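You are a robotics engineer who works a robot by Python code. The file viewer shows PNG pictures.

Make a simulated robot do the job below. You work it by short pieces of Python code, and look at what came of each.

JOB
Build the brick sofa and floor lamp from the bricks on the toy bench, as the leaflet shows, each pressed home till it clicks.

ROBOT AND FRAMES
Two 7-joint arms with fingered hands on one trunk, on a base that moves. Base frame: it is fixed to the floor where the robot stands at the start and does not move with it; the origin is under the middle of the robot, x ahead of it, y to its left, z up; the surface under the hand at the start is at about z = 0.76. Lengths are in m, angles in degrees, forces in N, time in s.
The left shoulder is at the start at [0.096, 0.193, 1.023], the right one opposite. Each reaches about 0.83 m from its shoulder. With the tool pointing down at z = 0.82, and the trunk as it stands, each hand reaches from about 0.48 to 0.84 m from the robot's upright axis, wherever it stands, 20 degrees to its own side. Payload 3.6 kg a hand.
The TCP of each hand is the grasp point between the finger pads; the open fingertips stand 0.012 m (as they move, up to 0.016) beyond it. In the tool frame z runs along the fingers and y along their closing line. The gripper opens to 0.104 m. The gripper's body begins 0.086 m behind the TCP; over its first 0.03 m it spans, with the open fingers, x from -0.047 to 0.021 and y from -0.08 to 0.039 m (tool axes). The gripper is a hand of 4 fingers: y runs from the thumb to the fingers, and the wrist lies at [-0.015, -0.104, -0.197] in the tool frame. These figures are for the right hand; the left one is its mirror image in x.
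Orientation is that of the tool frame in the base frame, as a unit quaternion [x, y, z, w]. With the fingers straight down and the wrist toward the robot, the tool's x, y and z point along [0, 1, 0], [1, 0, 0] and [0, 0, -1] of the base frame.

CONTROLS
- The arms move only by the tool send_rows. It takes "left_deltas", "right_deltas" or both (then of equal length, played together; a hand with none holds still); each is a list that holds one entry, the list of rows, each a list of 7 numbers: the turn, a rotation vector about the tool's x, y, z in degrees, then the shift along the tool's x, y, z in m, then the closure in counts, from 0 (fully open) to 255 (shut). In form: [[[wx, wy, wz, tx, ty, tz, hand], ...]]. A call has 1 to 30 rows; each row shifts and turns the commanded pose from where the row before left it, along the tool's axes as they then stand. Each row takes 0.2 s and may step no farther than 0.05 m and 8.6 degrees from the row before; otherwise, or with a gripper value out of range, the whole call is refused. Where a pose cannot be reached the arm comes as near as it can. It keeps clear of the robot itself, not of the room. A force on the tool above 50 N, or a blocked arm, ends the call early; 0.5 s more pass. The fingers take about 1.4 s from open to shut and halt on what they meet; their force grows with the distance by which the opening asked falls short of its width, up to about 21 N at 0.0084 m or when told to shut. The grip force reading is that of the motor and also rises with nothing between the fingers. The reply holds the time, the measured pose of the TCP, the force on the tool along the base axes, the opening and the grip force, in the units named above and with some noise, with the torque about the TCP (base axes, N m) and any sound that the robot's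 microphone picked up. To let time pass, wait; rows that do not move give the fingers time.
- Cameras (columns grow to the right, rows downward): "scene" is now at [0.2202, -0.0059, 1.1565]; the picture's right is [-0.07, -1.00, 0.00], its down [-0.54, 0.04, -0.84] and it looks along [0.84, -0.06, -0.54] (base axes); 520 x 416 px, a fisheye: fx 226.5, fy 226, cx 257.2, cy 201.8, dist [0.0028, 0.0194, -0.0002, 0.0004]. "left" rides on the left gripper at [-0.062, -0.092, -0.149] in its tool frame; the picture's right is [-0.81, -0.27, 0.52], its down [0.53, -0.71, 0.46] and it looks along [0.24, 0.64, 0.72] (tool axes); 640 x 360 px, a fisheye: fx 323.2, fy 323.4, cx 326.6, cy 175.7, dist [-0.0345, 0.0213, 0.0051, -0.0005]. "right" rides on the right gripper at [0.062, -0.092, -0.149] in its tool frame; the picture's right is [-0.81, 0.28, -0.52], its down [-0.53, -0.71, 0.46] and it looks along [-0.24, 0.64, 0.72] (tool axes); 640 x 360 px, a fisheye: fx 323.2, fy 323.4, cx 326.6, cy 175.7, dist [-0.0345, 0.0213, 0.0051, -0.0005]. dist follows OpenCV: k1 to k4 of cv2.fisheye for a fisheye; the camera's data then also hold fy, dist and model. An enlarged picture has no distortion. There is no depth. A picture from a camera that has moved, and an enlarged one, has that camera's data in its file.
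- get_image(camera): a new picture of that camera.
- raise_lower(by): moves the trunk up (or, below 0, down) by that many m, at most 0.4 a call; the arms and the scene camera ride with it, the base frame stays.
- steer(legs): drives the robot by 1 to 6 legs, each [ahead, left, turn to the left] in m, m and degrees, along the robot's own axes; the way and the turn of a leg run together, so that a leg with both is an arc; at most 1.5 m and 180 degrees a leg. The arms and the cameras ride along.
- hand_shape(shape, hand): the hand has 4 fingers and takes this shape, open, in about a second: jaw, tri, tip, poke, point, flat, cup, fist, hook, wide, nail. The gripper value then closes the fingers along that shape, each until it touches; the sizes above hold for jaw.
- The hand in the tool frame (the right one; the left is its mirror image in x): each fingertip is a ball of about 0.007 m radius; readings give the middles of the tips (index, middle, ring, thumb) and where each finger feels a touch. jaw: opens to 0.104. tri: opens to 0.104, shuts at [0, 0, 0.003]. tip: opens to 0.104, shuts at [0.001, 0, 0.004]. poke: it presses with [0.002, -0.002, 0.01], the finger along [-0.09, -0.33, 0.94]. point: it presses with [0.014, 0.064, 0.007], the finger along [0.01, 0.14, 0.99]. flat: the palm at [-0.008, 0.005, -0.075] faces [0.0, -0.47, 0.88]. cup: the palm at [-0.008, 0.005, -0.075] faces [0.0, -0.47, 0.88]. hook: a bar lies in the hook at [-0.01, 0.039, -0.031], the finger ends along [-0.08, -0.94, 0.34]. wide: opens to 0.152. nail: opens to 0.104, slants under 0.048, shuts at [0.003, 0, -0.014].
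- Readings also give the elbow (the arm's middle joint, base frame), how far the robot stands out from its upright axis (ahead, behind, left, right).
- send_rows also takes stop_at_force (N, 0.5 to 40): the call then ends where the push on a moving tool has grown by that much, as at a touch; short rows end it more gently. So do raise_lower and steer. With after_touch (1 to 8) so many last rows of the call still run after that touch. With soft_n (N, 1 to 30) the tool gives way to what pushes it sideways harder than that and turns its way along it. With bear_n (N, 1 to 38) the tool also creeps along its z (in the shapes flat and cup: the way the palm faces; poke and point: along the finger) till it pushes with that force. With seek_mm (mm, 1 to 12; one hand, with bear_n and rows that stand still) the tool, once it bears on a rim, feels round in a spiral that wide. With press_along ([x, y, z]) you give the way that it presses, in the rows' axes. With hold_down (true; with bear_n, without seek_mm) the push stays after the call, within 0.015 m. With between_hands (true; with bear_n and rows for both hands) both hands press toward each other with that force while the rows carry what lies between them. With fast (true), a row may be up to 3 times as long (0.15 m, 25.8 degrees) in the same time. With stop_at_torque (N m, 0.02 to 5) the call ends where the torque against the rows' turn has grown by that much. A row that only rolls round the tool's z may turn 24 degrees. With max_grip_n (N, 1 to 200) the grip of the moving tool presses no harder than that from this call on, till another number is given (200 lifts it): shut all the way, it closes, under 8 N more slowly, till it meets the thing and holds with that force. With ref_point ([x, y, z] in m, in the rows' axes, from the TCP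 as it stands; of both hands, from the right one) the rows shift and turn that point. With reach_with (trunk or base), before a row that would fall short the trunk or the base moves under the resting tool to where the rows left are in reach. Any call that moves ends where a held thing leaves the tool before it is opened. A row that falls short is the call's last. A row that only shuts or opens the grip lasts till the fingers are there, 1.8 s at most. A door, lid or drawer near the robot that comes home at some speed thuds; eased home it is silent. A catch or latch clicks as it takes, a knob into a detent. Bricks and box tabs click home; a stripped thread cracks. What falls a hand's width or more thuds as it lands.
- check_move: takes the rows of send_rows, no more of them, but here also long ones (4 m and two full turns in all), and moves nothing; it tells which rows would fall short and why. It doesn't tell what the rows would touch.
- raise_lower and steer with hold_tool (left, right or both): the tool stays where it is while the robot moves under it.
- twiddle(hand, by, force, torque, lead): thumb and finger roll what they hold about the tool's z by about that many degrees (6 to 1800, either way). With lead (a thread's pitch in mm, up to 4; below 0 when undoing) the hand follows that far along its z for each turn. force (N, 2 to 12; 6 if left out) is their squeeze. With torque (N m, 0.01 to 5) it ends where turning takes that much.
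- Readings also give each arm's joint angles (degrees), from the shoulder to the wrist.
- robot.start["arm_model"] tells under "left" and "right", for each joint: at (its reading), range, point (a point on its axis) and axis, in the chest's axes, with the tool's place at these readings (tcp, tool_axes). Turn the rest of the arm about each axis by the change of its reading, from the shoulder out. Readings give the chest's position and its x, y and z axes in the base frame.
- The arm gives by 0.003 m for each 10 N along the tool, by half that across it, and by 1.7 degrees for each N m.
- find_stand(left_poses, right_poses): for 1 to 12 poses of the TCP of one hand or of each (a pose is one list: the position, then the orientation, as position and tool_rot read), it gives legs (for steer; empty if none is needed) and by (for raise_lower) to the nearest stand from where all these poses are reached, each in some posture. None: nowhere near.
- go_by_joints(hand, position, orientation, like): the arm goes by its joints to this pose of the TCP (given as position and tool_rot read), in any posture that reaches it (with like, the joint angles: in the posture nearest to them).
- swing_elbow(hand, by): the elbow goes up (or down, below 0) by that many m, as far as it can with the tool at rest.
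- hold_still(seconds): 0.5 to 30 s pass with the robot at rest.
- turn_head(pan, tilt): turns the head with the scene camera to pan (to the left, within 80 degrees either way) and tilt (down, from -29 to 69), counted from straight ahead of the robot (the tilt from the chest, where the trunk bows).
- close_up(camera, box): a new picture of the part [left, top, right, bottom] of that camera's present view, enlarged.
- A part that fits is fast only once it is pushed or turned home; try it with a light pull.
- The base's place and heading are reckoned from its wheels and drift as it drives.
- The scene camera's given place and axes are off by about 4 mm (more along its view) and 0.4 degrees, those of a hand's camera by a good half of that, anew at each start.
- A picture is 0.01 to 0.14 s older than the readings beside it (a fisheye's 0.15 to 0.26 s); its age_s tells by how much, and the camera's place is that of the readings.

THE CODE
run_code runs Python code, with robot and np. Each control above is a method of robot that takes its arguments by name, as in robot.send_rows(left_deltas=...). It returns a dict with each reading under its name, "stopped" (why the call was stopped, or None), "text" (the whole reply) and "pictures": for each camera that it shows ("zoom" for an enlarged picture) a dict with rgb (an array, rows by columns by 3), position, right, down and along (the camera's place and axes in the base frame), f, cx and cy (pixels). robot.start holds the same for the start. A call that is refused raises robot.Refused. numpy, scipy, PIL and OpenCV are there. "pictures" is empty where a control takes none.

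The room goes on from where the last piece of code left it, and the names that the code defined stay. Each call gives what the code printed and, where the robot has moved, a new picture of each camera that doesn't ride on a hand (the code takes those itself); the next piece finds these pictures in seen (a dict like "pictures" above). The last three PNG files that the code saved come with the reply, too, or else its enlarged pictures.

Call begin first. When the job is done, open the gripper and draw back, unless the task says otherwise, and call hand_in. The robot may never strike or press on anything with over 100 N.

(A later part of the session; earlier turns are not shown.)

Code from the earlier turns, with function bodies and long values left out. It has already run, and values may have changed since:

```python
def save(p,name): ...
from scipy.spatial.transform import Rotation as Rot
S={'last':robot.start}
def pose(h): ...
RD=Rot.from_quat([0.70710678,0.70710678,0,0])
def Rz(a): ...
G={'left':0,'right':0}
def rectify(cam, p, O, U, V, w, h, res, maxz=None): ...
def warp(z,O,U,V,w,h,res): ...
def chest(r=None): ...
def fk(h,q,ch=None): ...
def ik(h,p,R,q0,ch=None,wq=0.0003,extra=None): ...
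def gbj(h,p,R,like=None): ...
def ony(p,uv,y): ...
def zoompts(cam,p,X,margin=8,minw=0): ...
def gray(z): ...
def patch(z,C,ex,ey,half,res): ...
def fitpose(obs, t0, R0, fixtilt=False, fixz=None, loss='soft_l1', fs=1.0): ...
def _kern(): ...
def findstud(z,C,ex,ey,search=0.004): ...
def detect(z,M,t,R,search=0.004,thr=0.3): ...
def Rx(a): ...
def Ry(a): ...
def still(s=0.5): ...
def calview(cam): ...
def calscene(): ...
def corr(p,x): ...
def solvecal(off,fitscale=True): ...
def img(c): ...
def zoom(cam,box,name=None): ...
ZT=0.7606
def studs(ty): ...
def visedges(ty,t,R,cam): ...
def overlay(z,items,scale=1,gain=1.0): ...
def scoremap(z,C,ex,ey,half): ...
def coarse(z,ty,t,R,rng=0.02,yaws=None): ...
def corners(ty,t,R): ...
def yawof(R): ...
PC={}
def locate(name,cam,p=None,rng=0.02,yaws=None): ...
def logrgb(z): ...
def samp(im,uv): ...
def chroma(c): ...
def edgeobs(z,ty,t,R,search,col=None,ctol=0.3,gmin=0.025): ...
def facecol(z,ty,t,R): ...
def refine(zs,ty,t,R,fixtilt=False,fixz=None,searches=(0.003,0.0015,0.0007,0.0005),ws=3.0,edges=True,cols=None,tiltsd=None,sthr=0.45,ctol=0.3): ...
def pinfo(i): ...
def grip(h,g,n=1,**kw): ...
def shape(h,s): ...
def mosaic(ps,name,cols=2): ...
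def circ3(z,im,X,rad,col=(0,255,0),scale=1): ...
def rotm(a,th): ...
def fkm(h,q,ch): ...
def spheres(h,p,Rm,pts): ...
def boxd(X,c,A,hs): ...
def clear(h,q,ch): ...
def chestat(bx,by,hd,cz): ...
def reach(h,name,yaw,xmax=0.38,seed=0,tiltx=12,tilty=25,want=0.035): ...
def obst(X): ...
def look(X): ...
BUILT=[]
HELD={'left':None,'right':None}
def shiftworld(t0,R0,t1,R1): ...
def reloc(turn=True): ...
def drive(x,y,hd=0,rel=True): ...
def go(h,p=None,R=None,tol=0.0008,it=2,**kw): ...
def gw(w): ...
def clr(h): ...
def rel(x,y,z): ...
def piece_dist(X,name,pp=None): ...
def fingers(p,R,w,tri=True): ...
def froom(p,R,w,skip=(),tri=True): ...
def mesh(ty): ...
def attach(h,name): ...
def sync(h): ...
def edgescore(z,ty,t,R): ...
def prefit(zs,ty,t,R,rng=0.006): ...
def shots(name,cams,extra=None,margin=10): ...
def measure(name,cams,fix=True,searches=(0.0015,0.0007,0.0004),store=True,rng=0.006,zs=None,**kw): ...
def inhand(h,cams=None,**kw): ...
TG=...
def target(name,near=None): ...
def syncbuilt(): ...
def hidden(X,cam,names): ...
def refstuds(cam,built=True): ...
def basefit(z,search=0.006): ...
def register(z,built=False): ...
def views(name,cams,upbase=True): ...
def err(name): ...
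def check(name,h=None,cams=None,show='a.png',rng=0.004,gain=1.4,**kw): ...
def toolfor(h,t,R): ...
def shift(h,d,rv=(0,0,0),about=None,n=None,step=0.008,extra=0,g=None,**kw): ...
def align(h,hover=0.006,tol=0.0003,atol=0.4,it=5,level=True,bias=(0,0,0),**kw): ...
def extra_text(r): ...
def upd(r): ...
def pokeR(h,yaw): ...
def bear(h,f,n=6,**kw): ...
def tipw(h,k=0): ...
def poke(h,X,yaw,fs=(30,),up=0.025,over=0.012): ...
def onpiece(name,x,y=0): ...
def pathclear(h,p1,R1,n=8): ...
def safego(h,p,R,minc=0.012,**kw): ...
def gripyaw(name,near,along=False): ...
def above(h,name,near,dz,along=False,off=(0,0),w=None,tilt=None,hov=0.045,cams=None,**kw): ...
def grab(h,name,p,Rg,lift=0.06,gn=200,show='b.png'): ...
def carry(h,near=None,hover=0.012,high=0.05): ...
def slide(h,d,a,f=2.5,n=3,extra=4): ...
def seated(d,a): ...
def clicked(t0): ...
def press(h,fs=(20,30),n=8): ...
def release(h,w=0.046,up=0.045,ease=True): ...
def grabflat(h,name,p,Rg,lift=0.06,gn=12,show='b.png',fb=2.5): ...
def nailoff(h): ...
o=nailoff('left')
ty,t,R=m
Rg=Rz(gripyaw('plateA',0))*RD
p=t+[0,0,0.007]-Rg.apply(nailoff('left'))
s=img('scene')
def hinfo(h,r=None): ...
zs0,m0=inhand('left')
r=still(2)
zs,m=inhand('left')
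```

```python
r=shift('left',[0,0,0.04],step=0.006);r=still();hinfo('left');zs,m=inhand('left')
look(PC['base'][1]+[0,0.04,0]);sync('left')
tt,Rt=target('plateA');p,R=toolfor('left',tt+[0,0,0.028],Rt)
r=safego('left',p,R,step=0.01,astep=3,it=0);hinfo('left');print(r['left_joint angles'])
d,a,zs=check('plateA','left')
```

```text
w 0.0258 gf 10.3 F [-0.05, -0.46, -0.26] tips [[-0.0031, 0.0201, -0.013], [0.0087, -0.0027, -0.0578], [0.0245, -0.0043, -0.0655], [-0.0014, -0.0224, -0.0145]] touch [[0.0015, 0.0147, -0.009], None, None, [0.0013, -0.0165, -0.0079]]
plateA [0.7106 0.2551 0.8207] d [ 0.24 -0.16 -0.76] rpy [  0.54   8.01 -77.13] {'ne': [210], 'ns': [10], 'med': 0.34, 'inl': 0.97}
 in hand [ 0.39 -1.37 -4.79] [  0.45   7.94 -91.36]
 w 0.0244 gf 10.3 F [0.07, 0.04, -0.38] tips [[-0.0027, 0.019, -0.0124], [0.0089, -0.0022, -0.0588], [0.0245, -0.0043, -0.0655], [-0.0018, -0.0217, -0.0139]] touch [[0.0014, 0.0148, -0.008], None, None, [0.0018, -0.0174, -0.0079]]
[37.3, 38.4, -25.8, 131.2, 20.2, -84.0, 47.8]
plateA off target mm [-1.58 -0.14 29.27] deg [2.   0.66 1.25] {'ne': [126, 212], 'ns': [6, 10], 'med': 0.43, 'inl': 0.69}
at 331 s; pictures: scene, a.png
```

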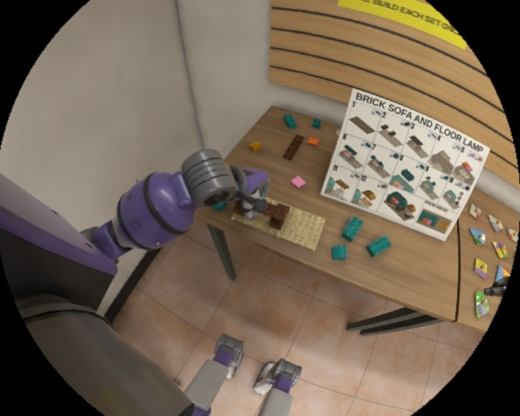

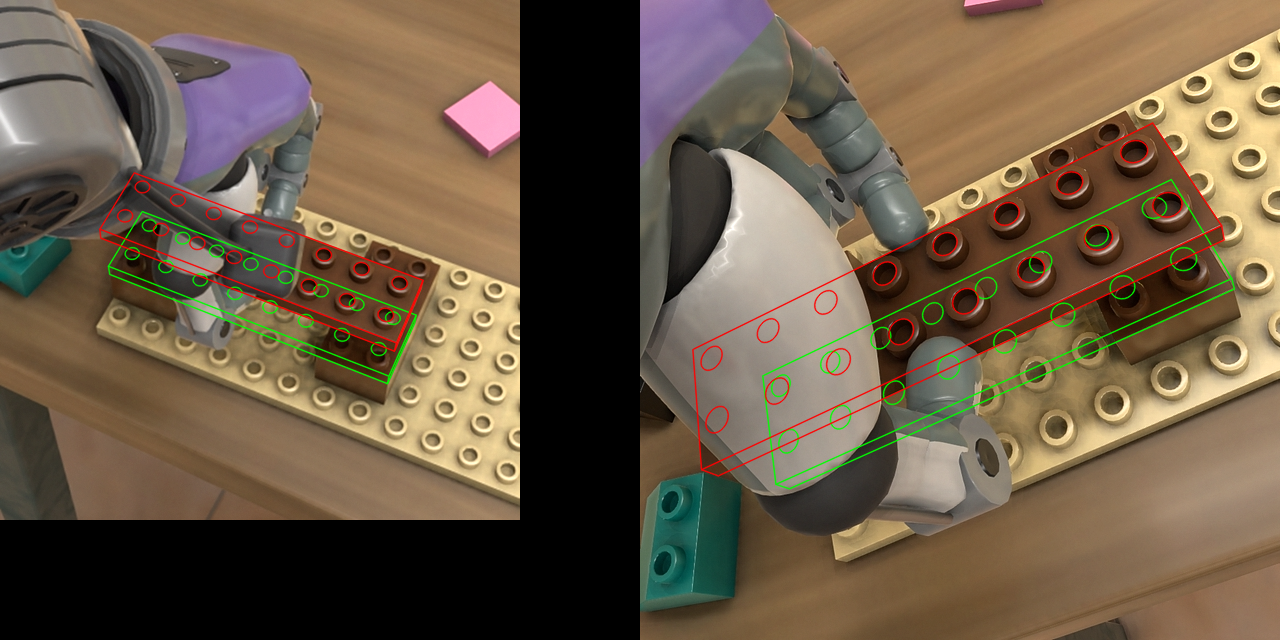

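```python
def align(h,hover=0.006,tol=0.0005,atol=0.5,it=4,level=True,bias=(0,0,0),**kw):
    n=HELD[h]
    for k in range(it+1):
        d,a,zs=check(n,h,**kw);d=d-[0,0,hover]-np.array(bias)
        if not level: a[:2]=0
        if (np.linalg.norm(d[:2])<tol and abs(d[2])<0.0012 and abs(a[2])<atol and np.linalg.norm(a[:2])<1.2) or k==it: break
        if np.linalg.norm(d[:2])>0.008 or np.linalg.norm(a)>12: print('TOO FAR, stop');break
        gn=1.0 if k==0 else 0.6
        r=shift(h,-d*gn,-a*gn,about=PC[n][1]);still()
        if r['stopped']: break
    return d,a
d,a=align('left',hover=0.0075,it=3);hinfo('left')
r=bear('left',1.5,n=12);d,a,zs=check('plateA','left');hinfo('left')
```

```text
plateA off target mm [-1.64 -0.13 29.35] deg [1.91 0.73 1.24] {'ne': [126, 214], 'ns': [6, 10], 'med': 0.4, 'inl': 0.69}
plateA off target mm [-0.12 -0.08  6.5 ] deg [ 0.71 -0.29  0.18] {'ne': [57, 215], 'ns': [8, 10], 'med': 0.25, 'inl': 0.81}
 w 0.0244 gf 9.8 F [-0.08, 0.36, 0.48] tips [[-0.0027, 0.019, -0.0124], [0.0089, -0.0022, -0.0588], [0.0245, -0.0043, -0.0655], [-0.0018, -0.0217, -0.0139]] touch [[0.0007, 0.0147, -0.0085], None, None, [0.0008, -0.0174, -0.0081]]
bear 1.5 moved [ 0.7  0.1 -3. ] F [0.4, -1.0, 0.2] T [-0.03, 0.03, -0.03] None
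plateA off target mm [0.18 0.   3.26] deg [ 0.09 -0.57  0.08] {'ne': [66, 213], 'ns': [8, 10], 'med': 0.24, 'inl': 0.76}
 w 0.0243 gf 10.1 F [0.14, -0.08, 0.83] tips [[-0.0027, 0.019, -0.0124], [0.0089, -0.0022, -0.0588], [0.0245, -0.0043, -0.0655], [-0.0018, -0.0217, -0.0139]] touch [[0.0006, 0.0152, -0.0083], None, None, [0.0007, -0.0167, -0.0082]]
at 335 s; pictures: scene, a.png
```

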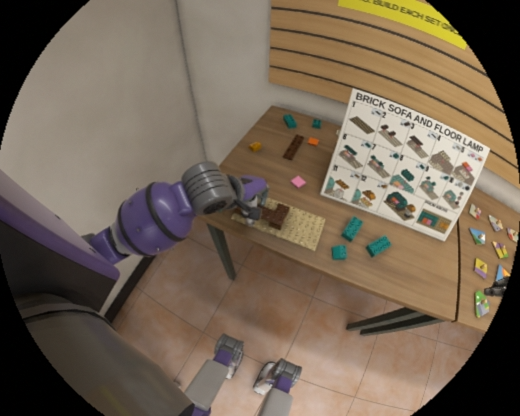

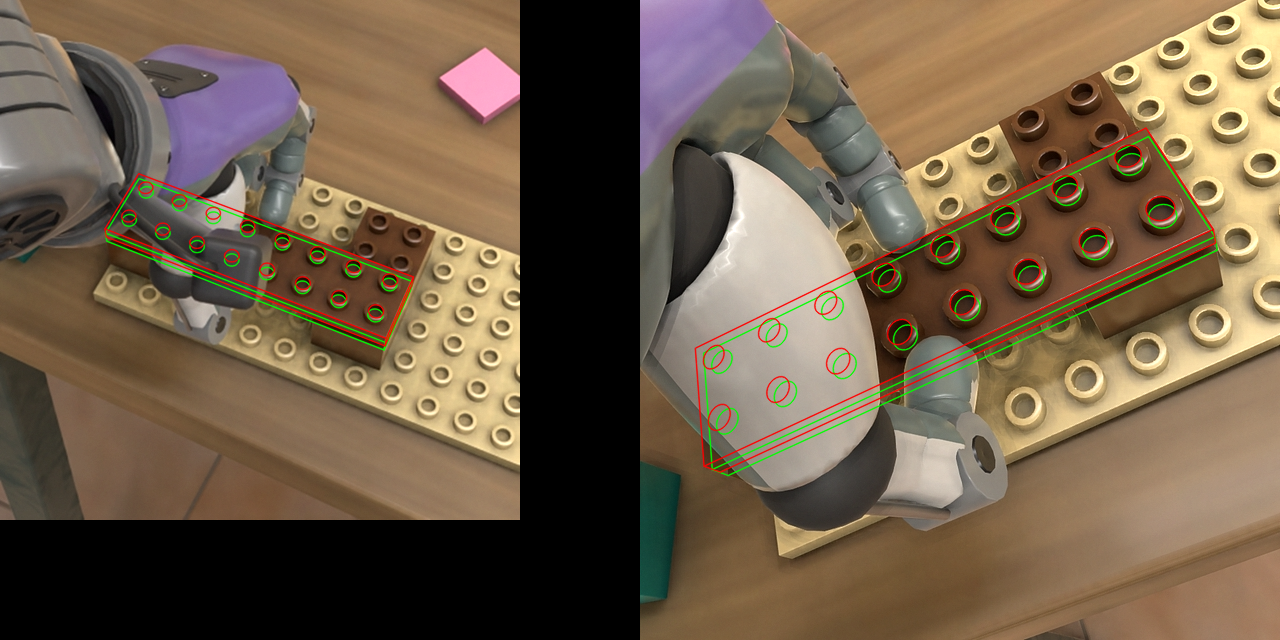

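```python
r=bear('left',3,n=6);d,a,zs=check('plateA','left',show=None)
r=grip('left',255,3,max_grip_n=3);hinfo('left');d,a,zs=check('plateA','left',show=None)
release('left',w=0.044,up=0.04,ease=False);d,a,zs=check('plateA',cams=['scene','left'])
```

```text
bear 3 moved [ 0.   0.  -0.2] F [-0.1, 0.3, 2.6] T [0.01, 0.0, -0.01] None
plateA off target mm [ 0.31 -0.02  3.01] deg [ 0.29 -0.66  0.16] {'ne': [71, 211], 'ns': [8, 10], 'med': 0.25, 'inl': 0.78}
 w 0.0254 gf 3.1 F [-0.25, -0.44, 2.38] tips [[-0.003, 0.0202, -0.0125], [0.009, -0.0028, -0.0564], [0.0247, -0.0048, -0.0629], [-0.0018, -0.0217, -0.0139]] touch [[-0.0005, 0.0147, -0.009], None, None, [0.0001, -0.0172, -0.0088]]
plateA off target mm [ 0.2  -0.01  3.04] deg [ 0.18 -0.57  0.11] {'ne': [72, 211], 'ns': [8, 10], 'med': 0.22, 'inl': 0.78}
plateA off target mm [ 0.37 -0.05  2.71] deg [ 0.09 -0.82  0.04] {'ne': [302, 230], 'ns': [9, 10], 'med': 0.21, 'inl': 0.88}
at 342 s; pictures: scene, a.png
```

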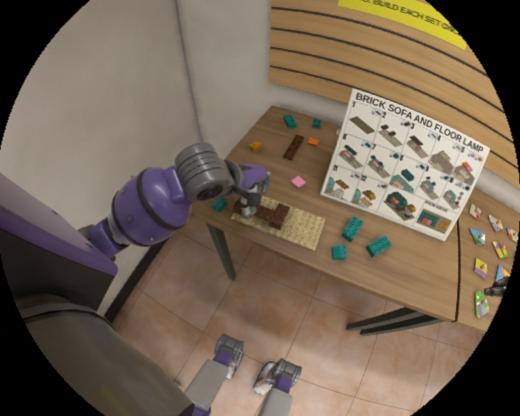

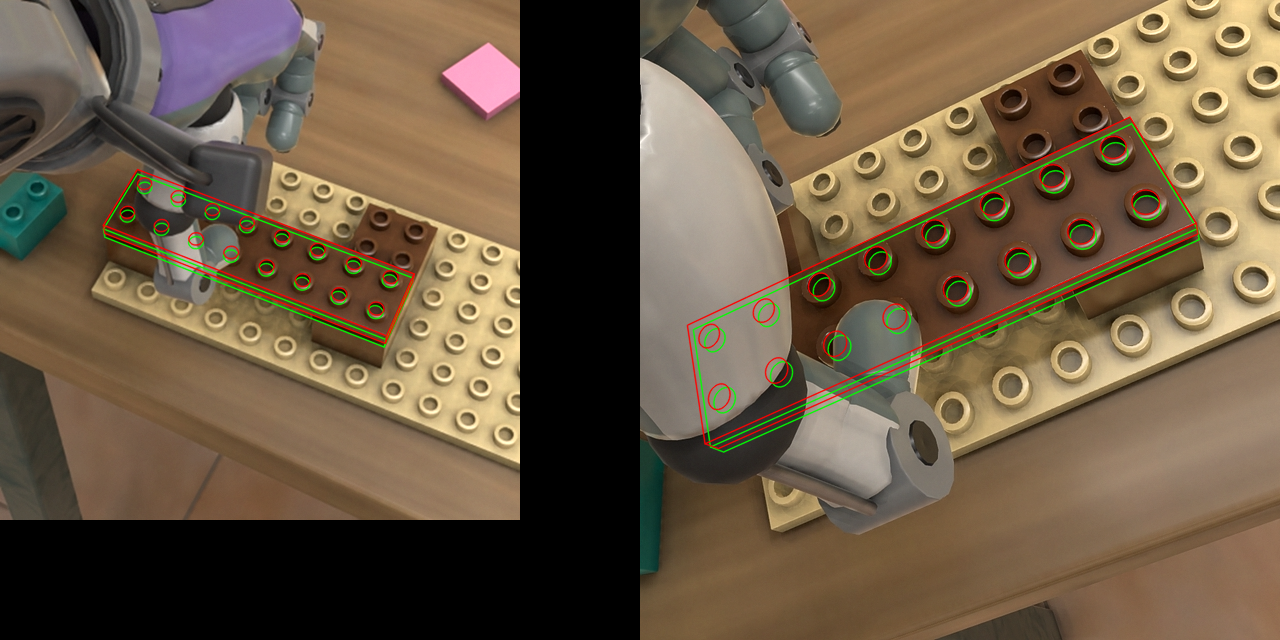

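```python
def poke(h,X,yaw,fs=(30,),up=0.022,over=0.012,stopclick=False,tiltf=1.0):
    R=Rz(yaw)*RD*Rot.from_rotvec(((Rz(yaw)*RD).inv()*pokeR(h,yaw)).as_rotvec()*tiltf)
    tip=np.array(S['last'][h+'_fingertips'][0]);p=np.array(X)+[0,0,0.0075]-R.apply(tip);t0=S['last']['clock']
    p0=pose(h)[0]
    if np.linalg.norm((p0-p)[:2])>0.004 or (pose(h)[1].inv()*R).magnitude()>0.05: safego(h,[p[0],p[1],max(p0[2],p[2]+up)],R,step=0.03,it=0)
    go(h,p+[0,0,over],R,step=0.012,it=1,tol=0.0012)
    tip=np.array(S['last'][h+'_fingertips'][0]);p=np.array(X)+[0,0,0.0075]-R.apply(tip);go(h,p+[0,0,0.007],R,step=0.012,it=0)
    bear(h,3,n=12);print('  tip vs point',((tipw(h)-X)*1000).round(1))
    for f in fs:
        r=bear(h,f,n=8);print('  tip vs point',((tipw(h)-X)*1000).round(1))
        if r['stopped'] or (stopclick and clicked(t0)): break
    bear(h,2,n=6);shift(h,[0,0,up],step=0.012);still();return bool(clicked(t0))
shape('left','poke');still(1);print(S['last']['left_fingertips'])
poke('left',onpiece('plateA',0,0),-45,fs=(15,28));d,a,zs=check('plateA',cams=['scene','left'])
```

```text
[[-0.0029, 0.0015, 0.004], [0.0091, -0.0041, -0.0466], [0.0251, -0.0076, -0.0547], [-0.0051, -0.0023, -0.0412]]
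bear 3 moved [ 0.9  0.6 -8.3] F [0.3, 0.3, 2.6] T [0.01, 0.0, 0.03] None
  tip vs point [ 1.9 -0.   7.8]
bear 15 moved [ 0.8 -1.8  1.6] F [-1.0, 0.0, 16.0] T [-0.11, 0.0, -0.05] None
  tip vs point [ 2.  -0.8  8.9]
  >> 356.3 ['heard: click']
bear 28 moved [-0.2  0.4 -5.4] F [-3.9, 0.8, 28.3] T [-0.08, -0.01, 0.01] None
  tip vs point [1.5 1.3 4.2]
bear 2 moved [-1.1 -0.3  2.1] F [-0.8, -1.1, 1.5] T [0.0, 0.01, -0.02] None
plateA off target mm [ 0.26  0.   -0.17] deg [-0.19 -0.61 -0.19] {'ne': [315, 338], 'ns': [12, 15], 'med': 0.53, 'inl': 0.75}
at 359 s; pictures: scene, a.png
```

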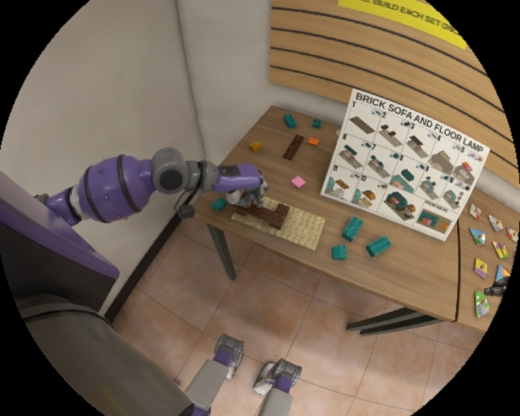

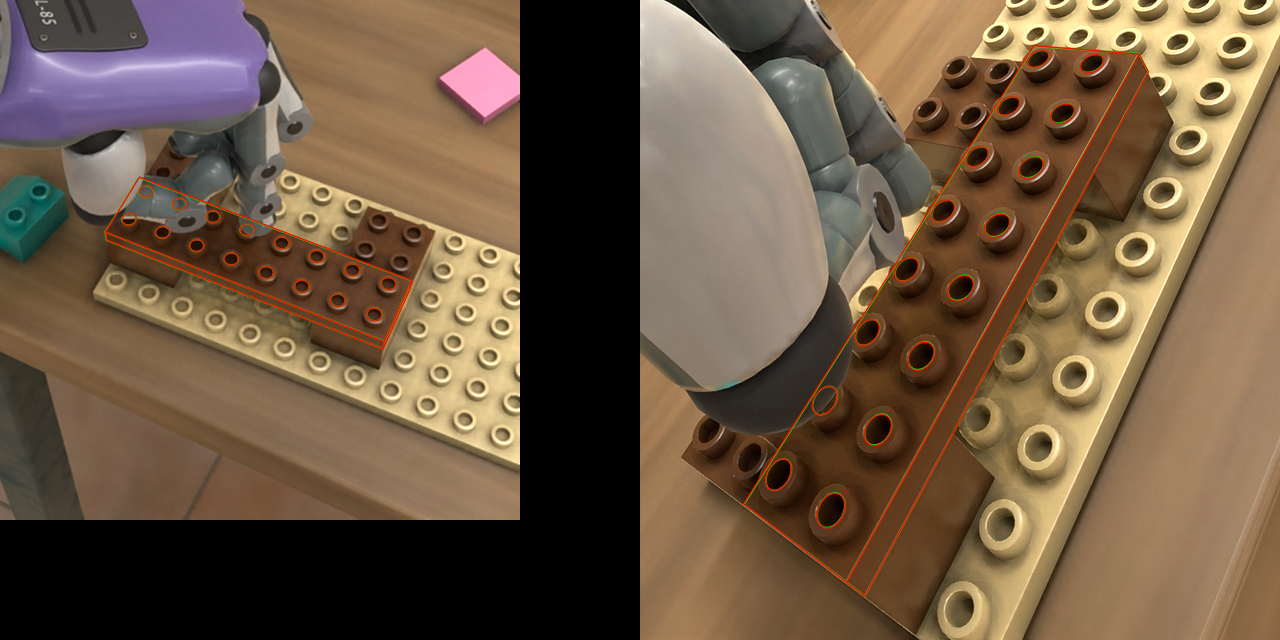

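```python
BUILT.append('plateA');syncbuilt()
def nailfingers(p,R,w):
    y=w/2+0.007;L=np.array([[0,y,-0.014,0.007],[0,y+0.018,-0.022,0.01],[0,y+0.028,-0.04,0.011],[0,-y,-0.015,0.007],[0,-y-0.022,-0.018,0.011],[0,-y-0.022,-0.04,0.011]]);return p+R.apply(L[:,:3]),L[:,3]
def nailroom(p,R,w,skip=()):
    X,r=nailfingers(np.array(p),R,w);d={n:round(float((piece_dist(X,n)-r).min())*1000,1) for n in PC if n not in skip}
    return dict(sorted(d.items(),key=lambda a:a[1])[:3])
def nailabove(h,name,near,tilt=None,hov=0.025,**kw):
    if S['last'][h+'_shape']!='nail': shape(h,'nail')
    grip(h,gw(0.043),max_grip_n=200);still()
    def gp():
        ty,t,R=PC[name];Rg=Rz(gripyaw(name,near))*RD*(tilt or Rot.identity());o=nailoff(h);o[0]=0.0003*(1 if h=='left' else -1);return t+[0,0,0.0085]-Rg.apply(o),Rg
    p,Rg=gp();print('room',nailroom(p,Rg,0.043))
    safego(h,p+[0,0,hov+0.025],Rg,step=0.03,it=0);safego(h,p+[0,0,hov],Rg,step=0.015,it=1);t=PC[name][1]
    zs,m=measure(name,[h],store=False,**kw);mosaic([overlay(z,[m],gain=1.4) for z in zs],'a.png')
    if np.linalg.norm(m[1]-t)>0.005: raise RuntimeError('piece not where expected')
    PC[name]=list(m);print(S['last'][h+'_joint angles'],clr(h));return gp()
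def nailgrab(h,name,p,Rg,gn=5,gn2=None,lift=0.05,fb=3):
    go(h,p+[0,0,0.005],Rg,step=0.008);bear(h,fb,n=10);print('at',((pose(h)[0]-p)*1000).round(1));hinfo(h)
    G[h]=255;bear(h,fb,n=12,max_grip_n=gn);still();hinfo(h)
    if gn2: bear(h,fb,n=5,max_grip_n=gn2);still();hinfo(h)
    attach(h,name);r=shift(h,[0,0,0.012],step=0.004);still();zs0,m0=inhand(h)
    if r['stopped']: raise RuntimeError('lost')
    if lift>0.012:
        r=shift(h,[0,0,lift-0.012],step=0.008);still();hinfo(h)
        if r['stopped']: raise RuntimeError('lost')
    zs,m=inhand(h);mosaic([overlay(zs0[0],[m0],gain=1.4),overlay(zs[0],[m],gain=1.4)],'b.png')
r=safego('left',[0.6,0.23,0.88],Rz(-80)*RD,it=0);drive(0.26,0.05,0);reloc()
p,Rg=nailabove('left','plateB',-90)
nailgrab('left','plateB',p,Rg,gn=5,gn2=7)
```

```text
base [0.2649, 0.0523, -0.3] None
reloc [ 0.46   -0.6831  0.    ] 0.0 52 0.05
room {'plateB': 5.1, 'orange': 32.7, 'yslA': 59.7}
plateB [0.8518 0.1811 0.7606] d [1.8  0.99 0.  ] rpy [ 0.    0.   -1.74] {'ne': [163], 'ns': [12], 'med': 0.17, 'inl': 0.89}
[84.0, 23.6, -47.4, 52.4, 85.4, -80.0, -78.4] [0.119 0.156 0.148 0.025]
bear 3 moved [ 0.5  0.3 -6.8] F [0.0, -0.6, 2.4] T [-0.06, -0.02, 0.0] None
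at [ 1.2  0.6 -1.3]
 w 0.0429 gf 0.1 F [0.25, -0.16, 1.43] tips [[-0.0002, 0.0283, -0.0145], [0.0091, -0.0041, -0.0466], [0.0251, -0.0076, -0.0547], [-0.0016, -0.0287, -0.0151]] touch [[-0.0045, 0.025, -0.0071], None, None, [0.0022, -0.0244, -0.0069]]
bear 3 moved [-0.4 -0.1 -0.2] F [1.3, 0.3, 2.8] T [-0.03, 0.01, -0.02] None
 w 0.0269 gf 5.0 F [1.0, 1.14, 2.94] tips [[-0.002, 0.0199, -0.0148], [0.0094, -0.0034, -0.0555], [0.0251, -0.0048, -0.0646], [-0.002, -0.0224, -0.0148]] touch [[-0.0022, 0.0151, -0.0105], None, None, [-0.0006, -0.0182, -0.011]]
bear 3 moved [-0.1 -0.1 -0.1] F [1.1, 1.5, 1.7] T [-0.04, 0.03, 0.04] None
 w 0.027 gf 7.1 F [0.85, 0.22, 2.93] tips [[-0.002, 0.0199, -0.0148], [0.0089, -0.0023, -0.0588], [0.024, -0.0034, -0.0648], [-0.002, -0.0224, -0.0148]] touch [[-0.0004, 0.0149, -0.0103], None, None, [0.0006, -0.0172, -0.0097]]
plateB [0.8501 0.1828 0.7714] d [-0.82  1.44 -0.48] rpy [ 0.84 -4.89 -3.25] {'ne': [129], 'ns': [10], 'med': 0.15, 'inl': 0.91}
 in hand [-1.25 -1.59 -7.42] [ 0.84 -4.77 88.58]
 w 0.0266 gf 7.1 F [-0.01, 0.36, 0.3] tips [[-0.002, 0.0199, -0.0148], [0.0089, -0.0023, -0.0588], [0.024, -0.0034, -0.0648], [-0.002, -0.0224, -0.0148]] touch [[-0.0003, 0.015, -0.01], None, None, [0.0003, -0.016, -0.009]]
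plateB [0.8499 0.1829 0.81  ] d [ 0.44 -0.11 -0.01] rpy [ 1.11 -4.88 -3.26] {'ne': [167], 'ns': [10], 'med': 0.42, 'inl': 0.87}
 in hand [-0.8  -1.49 -7.41] [ 1.11 -4.77 88.57]
at 386 s; pictures: scene, a.png, b.png
```

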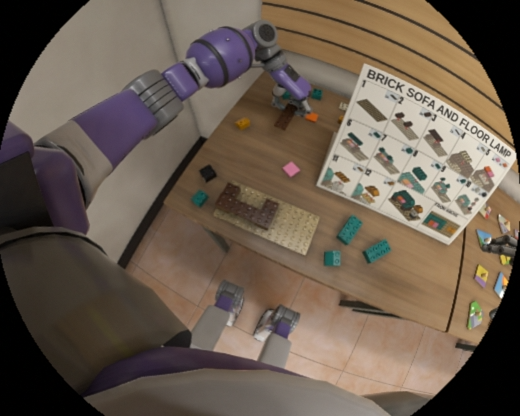

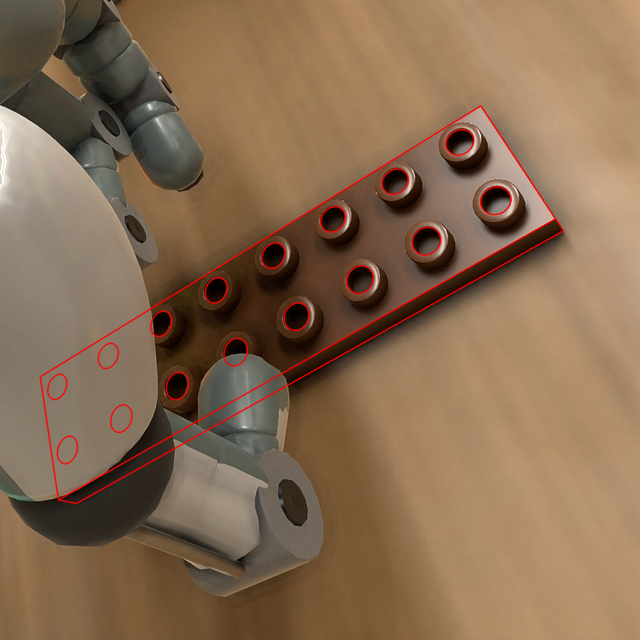

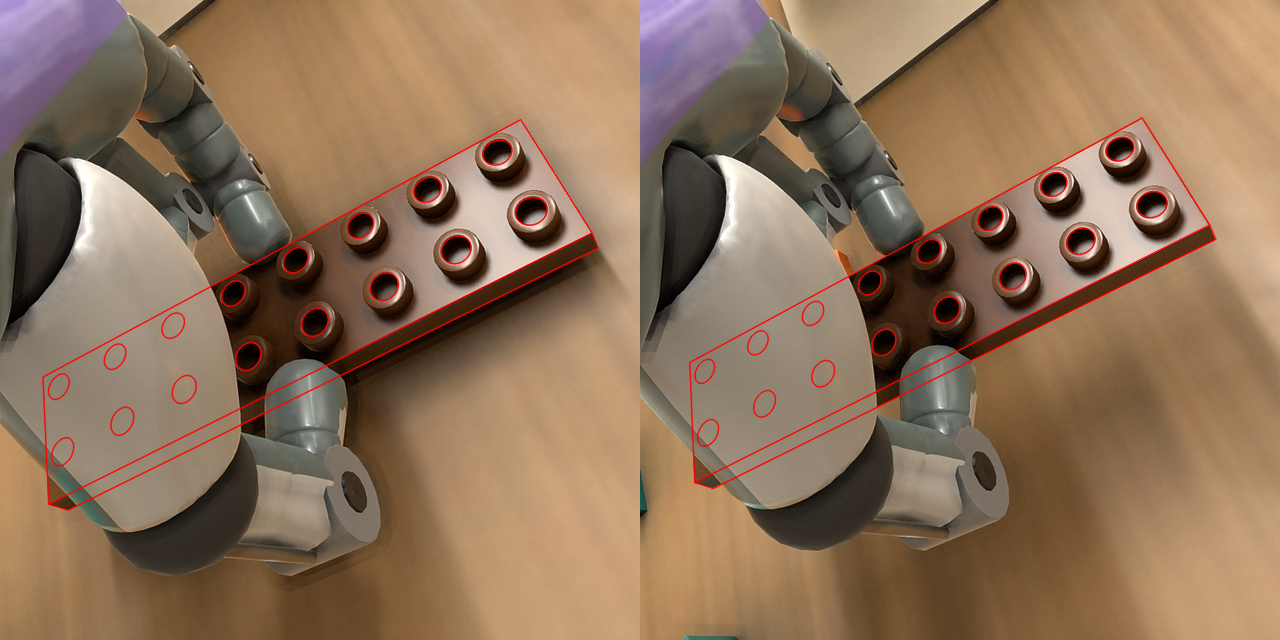

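```python
r=shift('left',[0,0,0.03],step=0.01);drive(0.10,0.03,0);sync('left');reloc();zs,m=inhand('left')
TG['plateB']=(3.5+0.2,1.5,0.032,0)
tt,Rt=target('plateB',near=90);p,R=toolfor('left',tt+[0,0,0.03],Rt)
r=safego('left',p,R,step=0.012,astep=5,it=0);hinfo('left');print(r['left_joint angles'])
d,a=align('left',hover=0.008,it=1,tol=0.001,atol=1)
r=bear('left',1.5,n=12);d,a,zs=check('plateB','left');hinfo('left')
```

```text
base [0.0921, 0.0271, 0.1] None
reloc [-1.5125  0.278   0.    ] -0.01 52 0.03
plateB [0.6849 0.1629 0.8386] d [ 0.17  0.71 -0.96] rpy [ 0.69 -6.14 -4.28] {'ne': [181], 'ns': [10], 'med': 0.42, 'inl': 0.77}
 in hand [-0.66 -2.21 -6.45] [ 0.8  -6.02 87.43]
 w 0.0261 gf 7.3 F [0.06, 0.19, 0.26] tips [[-0.003, 0.0194, -0.0146], [0.0089, -0.0023, -0.0588], [0.024, -0.0034, -0.0648], [-0.0011, -0.0226, -0.0147]] touch [[-0.0003, 0.0148, -0.0093], None, None, [0.0006, -0.0164, -0.009]]
[45.8, 39.5, -34.5, 128.4, 18.6, -84.9, 53.2]
plateB off target mm [-0.75  1.86 30.02] deg [ 2.02 -0.86  0.05] {'ne': [123, 190], 'ns': [4, 10], 'med': 0.33, 'inl': 0.77}
plateB off target mm [ 0.28 -1.05  8.57] deg [ 0.52 -0.04  0.11] {'ne': [125, 210], 'ns': [6, 10], 'med': 0.33, 'inl': 0.75}
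bear 1.5 moved [ 2.1 -0.1 -6.1] F [-0.4, 0.3, 0.6] T [0.01, -0.02, -0.03] None
plateB off target mm [ 0.31 -0.58  3.79] deg [ 0.12 -0.1   0.18] {'ne': [109, 211], 'ns': [6, 10], 'med': 0.27, 'inl': 0.76}
 w 0.0262 gf 6.7 F [-0.03, 0.14, 0.64] tips [[-0.0026, 0.0197, -0.0142], [0.0089, -0.0023, -0.0588], [0.024, -0.0034, -0.0648], [-0.0011, -0.0226, -0.0147]] touch [[0.0006, 0.0148, -0.0089], None, None, [0.001, -0.0174, -0.0085]]
at 400 s; pictures: scene, a.png
```

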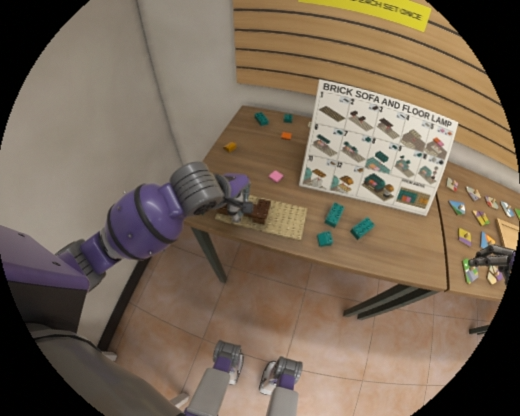

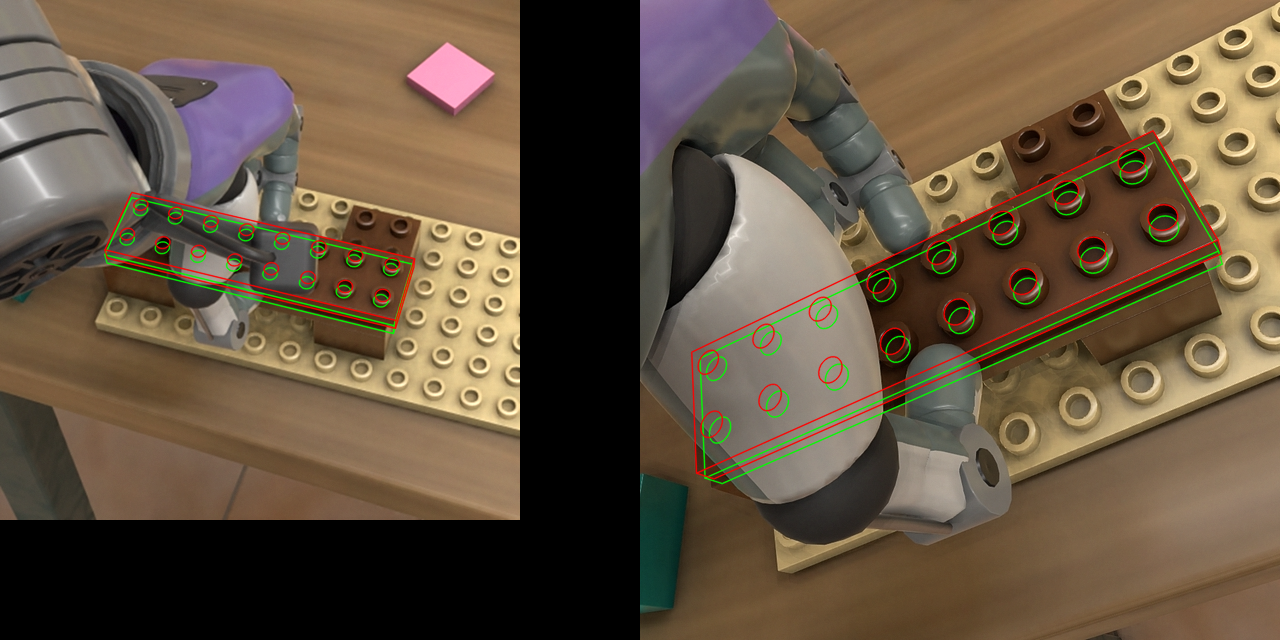

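```python
r=grip('left',255,3,max_grip_n=3);release('left',w=0.044,up=0.05,ease=False);d,a,zs=check('plateB',cams=['scene','left'])
t=PC['plateB'][1];r=safego('left',t+[0,0,0.07],Rz(-90)*RD,it=0)
r=shape('left','wide');r=grip('left',0,2,max_grip_n=200);still();hinfo('left')
for g in (20,40,60):
    r=grip('left',g,2);still();hinfo('left')
    if g==40: p=img('scene');z=zoompts('scene',p,[pose('left')[0]+[0,0,0.01]],minw=110);save(z,'b.png')
grip('left',0)
```

```text
plateB off target mm [ 0.17 -0.53  3.91] deg [-0.01 -0.05  0.54] {'ne': [318, 237], 'ns': [11, 10], 'med': 0.23, 'inl': 0.88}
 w 0.1513 gf 0.0 F [-0.09, -0.04, 0.28] tips [[-0.0059, 0.083, -0.0143], [0.0112, 0.0827, -0.0124], [0.027, 0.0837, -0.0166], [0.0009, -0.0848, -0.015]] touch None
 w 0.1401 gf 0.1 F [-0.01, -0.1, -0.39] tips [[-0.0061, 0.0766, -0.009], [0.0109, 0.0769, -0.0081], [0.0271, 0.0776, -0.0123], [-0.0004, -0.0789, -0.0086]] touch None
 w 0.1283 gf 0.1 F [-0.21, -0.07, 0.01] tips [[-0.0061, 0.0704, -0.0045], [0.0106, 0.0718, -0.0028], [0.0264, 0.0722, -0.0072], [0.0, -0.072, -0.0062]] touch None
 w 0.1163 gf 0.1 F [-0.2, 0.0, 0.07] tips [[-0.0058, 0.0651, -0.0012], [0.0113, 0.0653, -0.0005], [0.0269, 0.066, -0.0033], [0.0001, -0.0657, -0.002]] touch None
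at 417 s; pictures: scene, a.png, b.png
```

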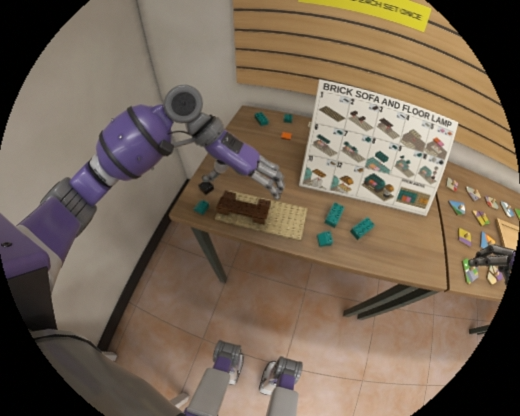

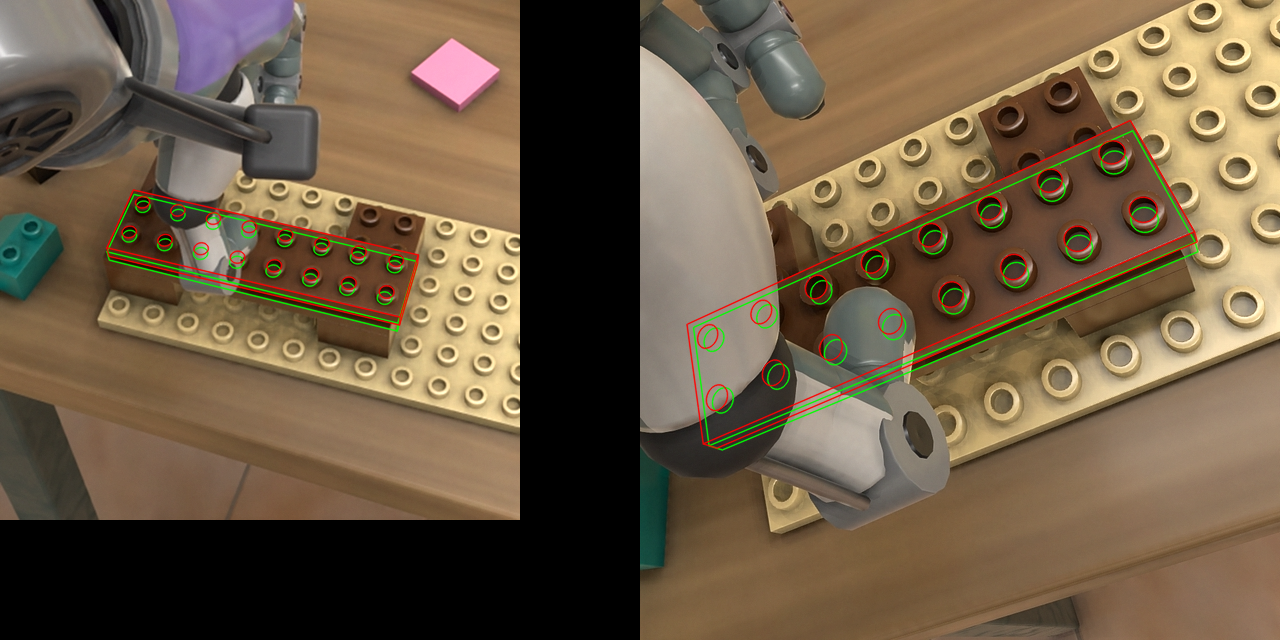

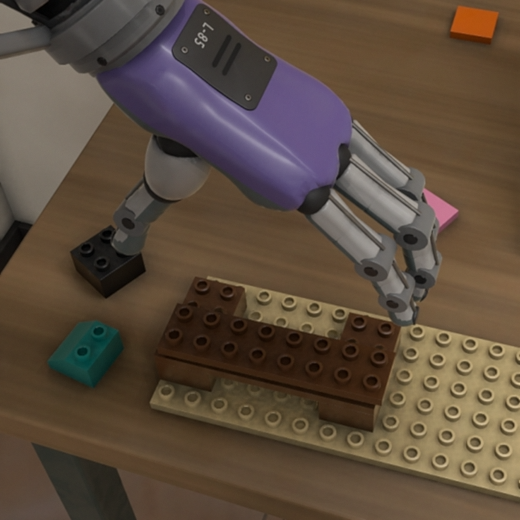

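```python
ty,t,R=PC['plateB'];Rg=Rz(gripyaw('plateB',-90,along=True))*RD*Rot.from_euler('x',-1,degrees=True)
print('thumb/finger heights',Rg.apply([[0,-0.072,-0.0062],[0,0.071,-0.0037]])[:,2])
p=t+[0,0,0.0045]-Rg.apply([0.001,0,-0.005])
r=go('left',p+[0,0,0.02],Rg,g=15,step=0.012);r=go('left',p,Rg,step=0.006,stop_at_force=4);hinfo('left');print((pose('left')[0]-p)*1000)
s0=zoompts('scene',img('scene'),corners(*PC['plateB']),margin=12)
for g in (38,48,56):
    r=grip('left',g,2);still();hinfo('left')
attach('left','plateB');d,a,zs=check('plateB','left');save(s0,'b.png')
```

```text
thumb/finger heights [0.0049 0.0049]
 w 0.1429 gf 0.0 F [-0.1, 0.08, 0.0] tips [[-0.0063, 0.0778, -0.01], [0.0112, 0.0786, -0.0086], [0.0279, 0.0788, -0.0129], [0.0002, -0.0795, -0.0111]] touch None
[ 1.0171  0.2876 -0.6858]
 w 0.129 gf 0.1 F [-0.18, 0.03, 0.13] tips [[-0.0056, 0.0721, -0.004], [0.0105, 0.0721, -0.0034], [0.0275, 0.0731, -0.0071], [-0.0004, -0.0726, -0.0058]] touch None
 w 0.1258 gf 6.4 F [-0.49, -0.09, 1.17] tips [[-0.0064, 0.07, -0.0035], [0.011, 0.07, -0.0025], [0.0262, 0.0658, -0.0026], [-0.0008, -0.0693, -0.0042]] touch [[-0.0065, 0.0648, -0.005], [0.011, 0.0651, -0.0025], None, [-0.0006, -0.0633, -0.0069]]
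 w 0.1246 gf 15.7 F [0.16, 0.38, 1.44] tips [[-0.0058, 0.0685, -0.0035], [0.0114, 0.0702, -0.0018], [0.0267, 0.0648, -0.003], [-0.0008, -0.0677, -0.0035]] touch [[-0.0065, 0.0653, -0.0036], [0.0115, 0.0653, -0.0017], None, [-0.0001, -0.0631, -0.0061]]
plateB off target mm [-0.08 -0.88  4.15] deg [-0.07  1.82  0.13] {'ne': [326, 260], 'ns': [14, 12], 'med': 0.28, 'inl': 0.91}
at 429 s; pictures: scene, a.png, b.png
```

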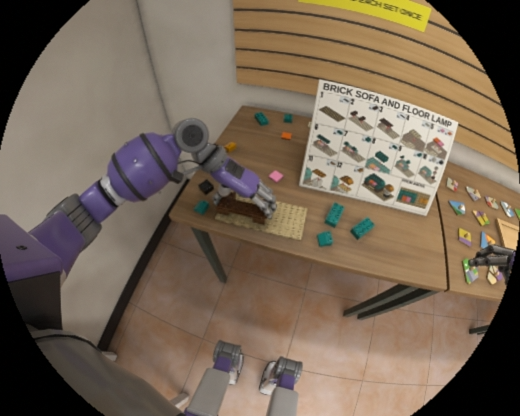

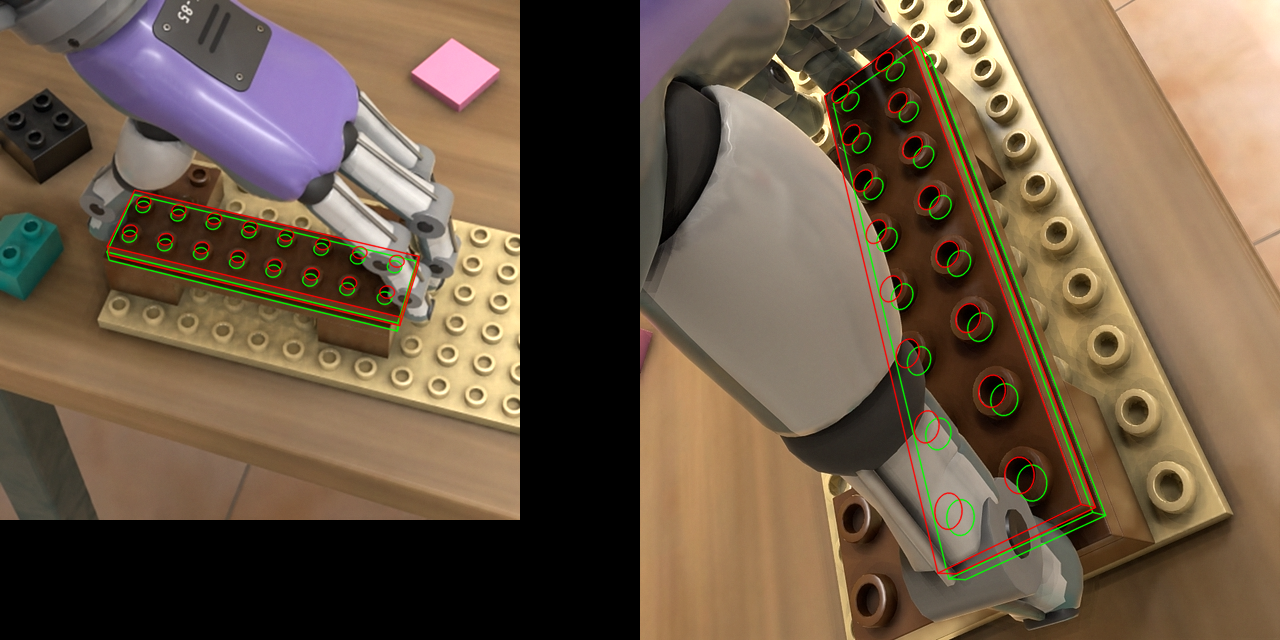

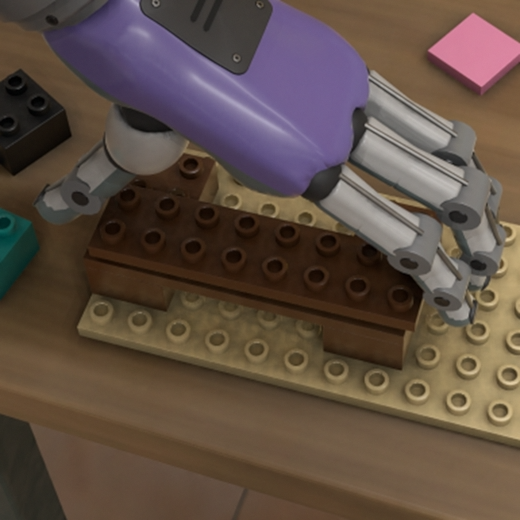

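```python
r=shift('left',[0,0,0.006],step=0.003);still();hinfo('left');d,a,zs=check('plateB','left',show=None)
assert d[2]>0.007
TG['plateB']=(3.5,3.5,0.0256,0)
d,a=err('plateB');r=shift('left',[-d[0]+0.002,-d[1],0],-a,about=PC['plateB'][1],step=0.008);still();hinfo('left')
d,a=align('left',hover=0.013,bias=(0.0018,0,0),it=2,tol=0.0008)
```

```text
w 0.124 gf 14.0 F [0.2, 0.06, 0.21] tips [[-0.0058, 0.0685, -0.0035], [0.011, 0.0689, -0.0024], [0.0267, 0.0648, -0.003], [-0.0012, -0.0694, -0.0041]] touch [[-0.0059, 0.0641, -0.0029], [0.0111, 0.0635, -0.0015], None, [-0.0011, -0.0632, -0.0062]]
plateB off target mm [-1.15 -0.2   9.06] deg [ 0.52 -0.98  0.51] {'ne': [322, 257], 'ns': [14, 12], 'med': 0.25, 'inl': 0.79}
 w 0.1245 gf 14.6 F [0.12, 0.23, -0.2] tips [[-0.0055, 0.0688, -0.0044], [0.011, 0.0689, -0.0024], [0.0267, 0.0648, -0.003], [-0.0013, -0.0687, -0.0035]] touch [[-0.0063, 0.0645, -0.0026], [0.0108, 0.0644, -0.0022], None, [-0.0013, -0.0627, -0.0061]]
plateB off target mm [ 1.57 -0.04 15.95] deg [-0.04  0.73 -0.08] {'ne': [336, 260], 'ns': [15, 13], 'med': 0.46, 'inl': 0.82}
plateB off target mm [ 2.19 -0.32 11.65] deg [ 0.01 -1.71 -0.04] {'ne': [330, 263], 'ns': [14, 13], 'med': 0.28, 'inl': 0.69}
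plateB off target mm [ 2.6   0.13 13.24] deg [-0.45  0.14 -0.24] {'ne': [331, 261], 'ns': [15, 13], 'med': 0.37, 'inl': 0.75}
at 434 s; pictures: scene, a.png
```

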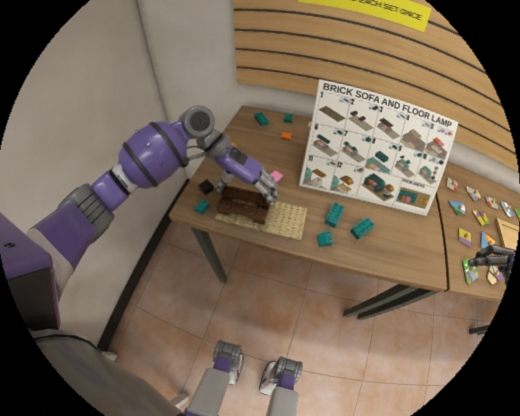

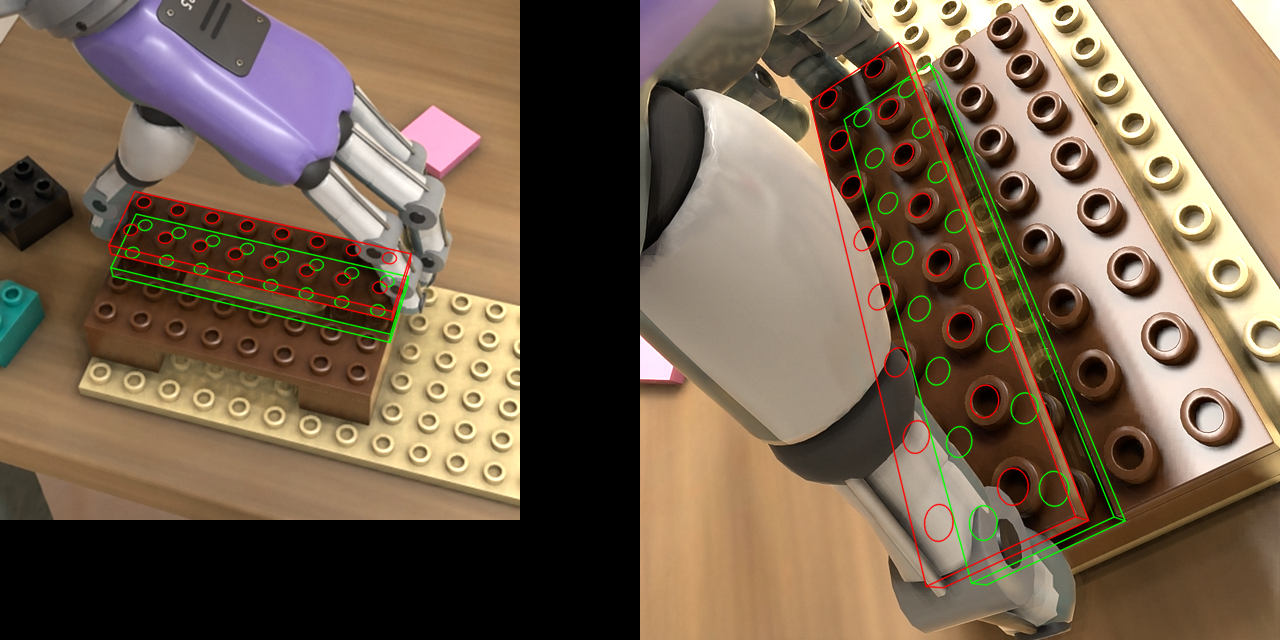

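```python
r=shift('left',[-0.0008,0,-0.006],step=0.003);still();d,a,zs=check('plateB','left',show=None)
r=bear('left',1.5,n=10);d,a,zs=check('plateB','left',show=None);hinfo('left')
def seat(h,it=5,f=1.5,**kw):
    n=HELD[h];d,a=err(n)
    for k in range(it):
        if seated(d,a) or d[2]>0.0052 or np.linalg.norm(d[:2])>0.004: break
        slide(h,-d,-a[2],f=f);d,a,zs=check(n,h,**kw)
    print('seated',seated(d,a));return seated(d,a)
seat('left');hinfo('left')
```

```text
plateB off target mm [1.49 0.71 6.68] deg [-0.44 -2.03 -0.37] {'ne': [327, 259], 'ns': [14, 10], 'med': 0.46, 'inl': 0.68}
bear 1.5 moved [ 0.1 -0.2 -1.1] F [0.5, 0.6, 0.5] T [0.08, 0.02, -0.07] None
plateB off target mm [1.56 0.93 3.81] deg [-0.1   0.54 -0.36] {'ne': [317, 270], 'ns': [14, 10], 'med': 0.53, 'inl': 0.64}
 w 0.1241 gf 14.2 F [-0.08, -0.06, 0.94] tips [[-0.0055, 0.0681, -0.0035], [0.011, 0.0689, -0.0024], [0.0267, 0.0648, -0.003], [-0.0009, -0.0686, -0.0036]] touch [[-0.0066, 0.0632, -0.0029], [0.011, 0.0638, -0.0017], None, [-0.001, -0.0634, -0.0048]]
slide moved [-1.7 -1.4 -2. ] F [-1.3, 0.0, 1.7] None
 base moved [0.5  0.63 0.  ] 0.39 (42, 0.028759486410777413)
plateB off target mm [ 0.14 -0.12  3.1 ] deg [-0.16 -1.24 -0.08] {'ne': [320, 267], 'ns': [15, 10], 'med': 0.36, 'inl': 0.64}
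seated True
 w 0.1235 gf 12.8 F [-0.11, 0.28, 1.66] tips [[-0.0057, 0.0679, -0.0027], [0.011, 0.0689, -0.0024], [0.0267, 0.0648, -0.003], [-0.0006, -0.0699, -0.004]] touch [[-0.006, 0.0639, -0.0027], [0.0106, 0.0639, -0.0022], None, [-0.0008, -0.0639, -0.0062]]
at 440 s; pictures: scene, a.png
```

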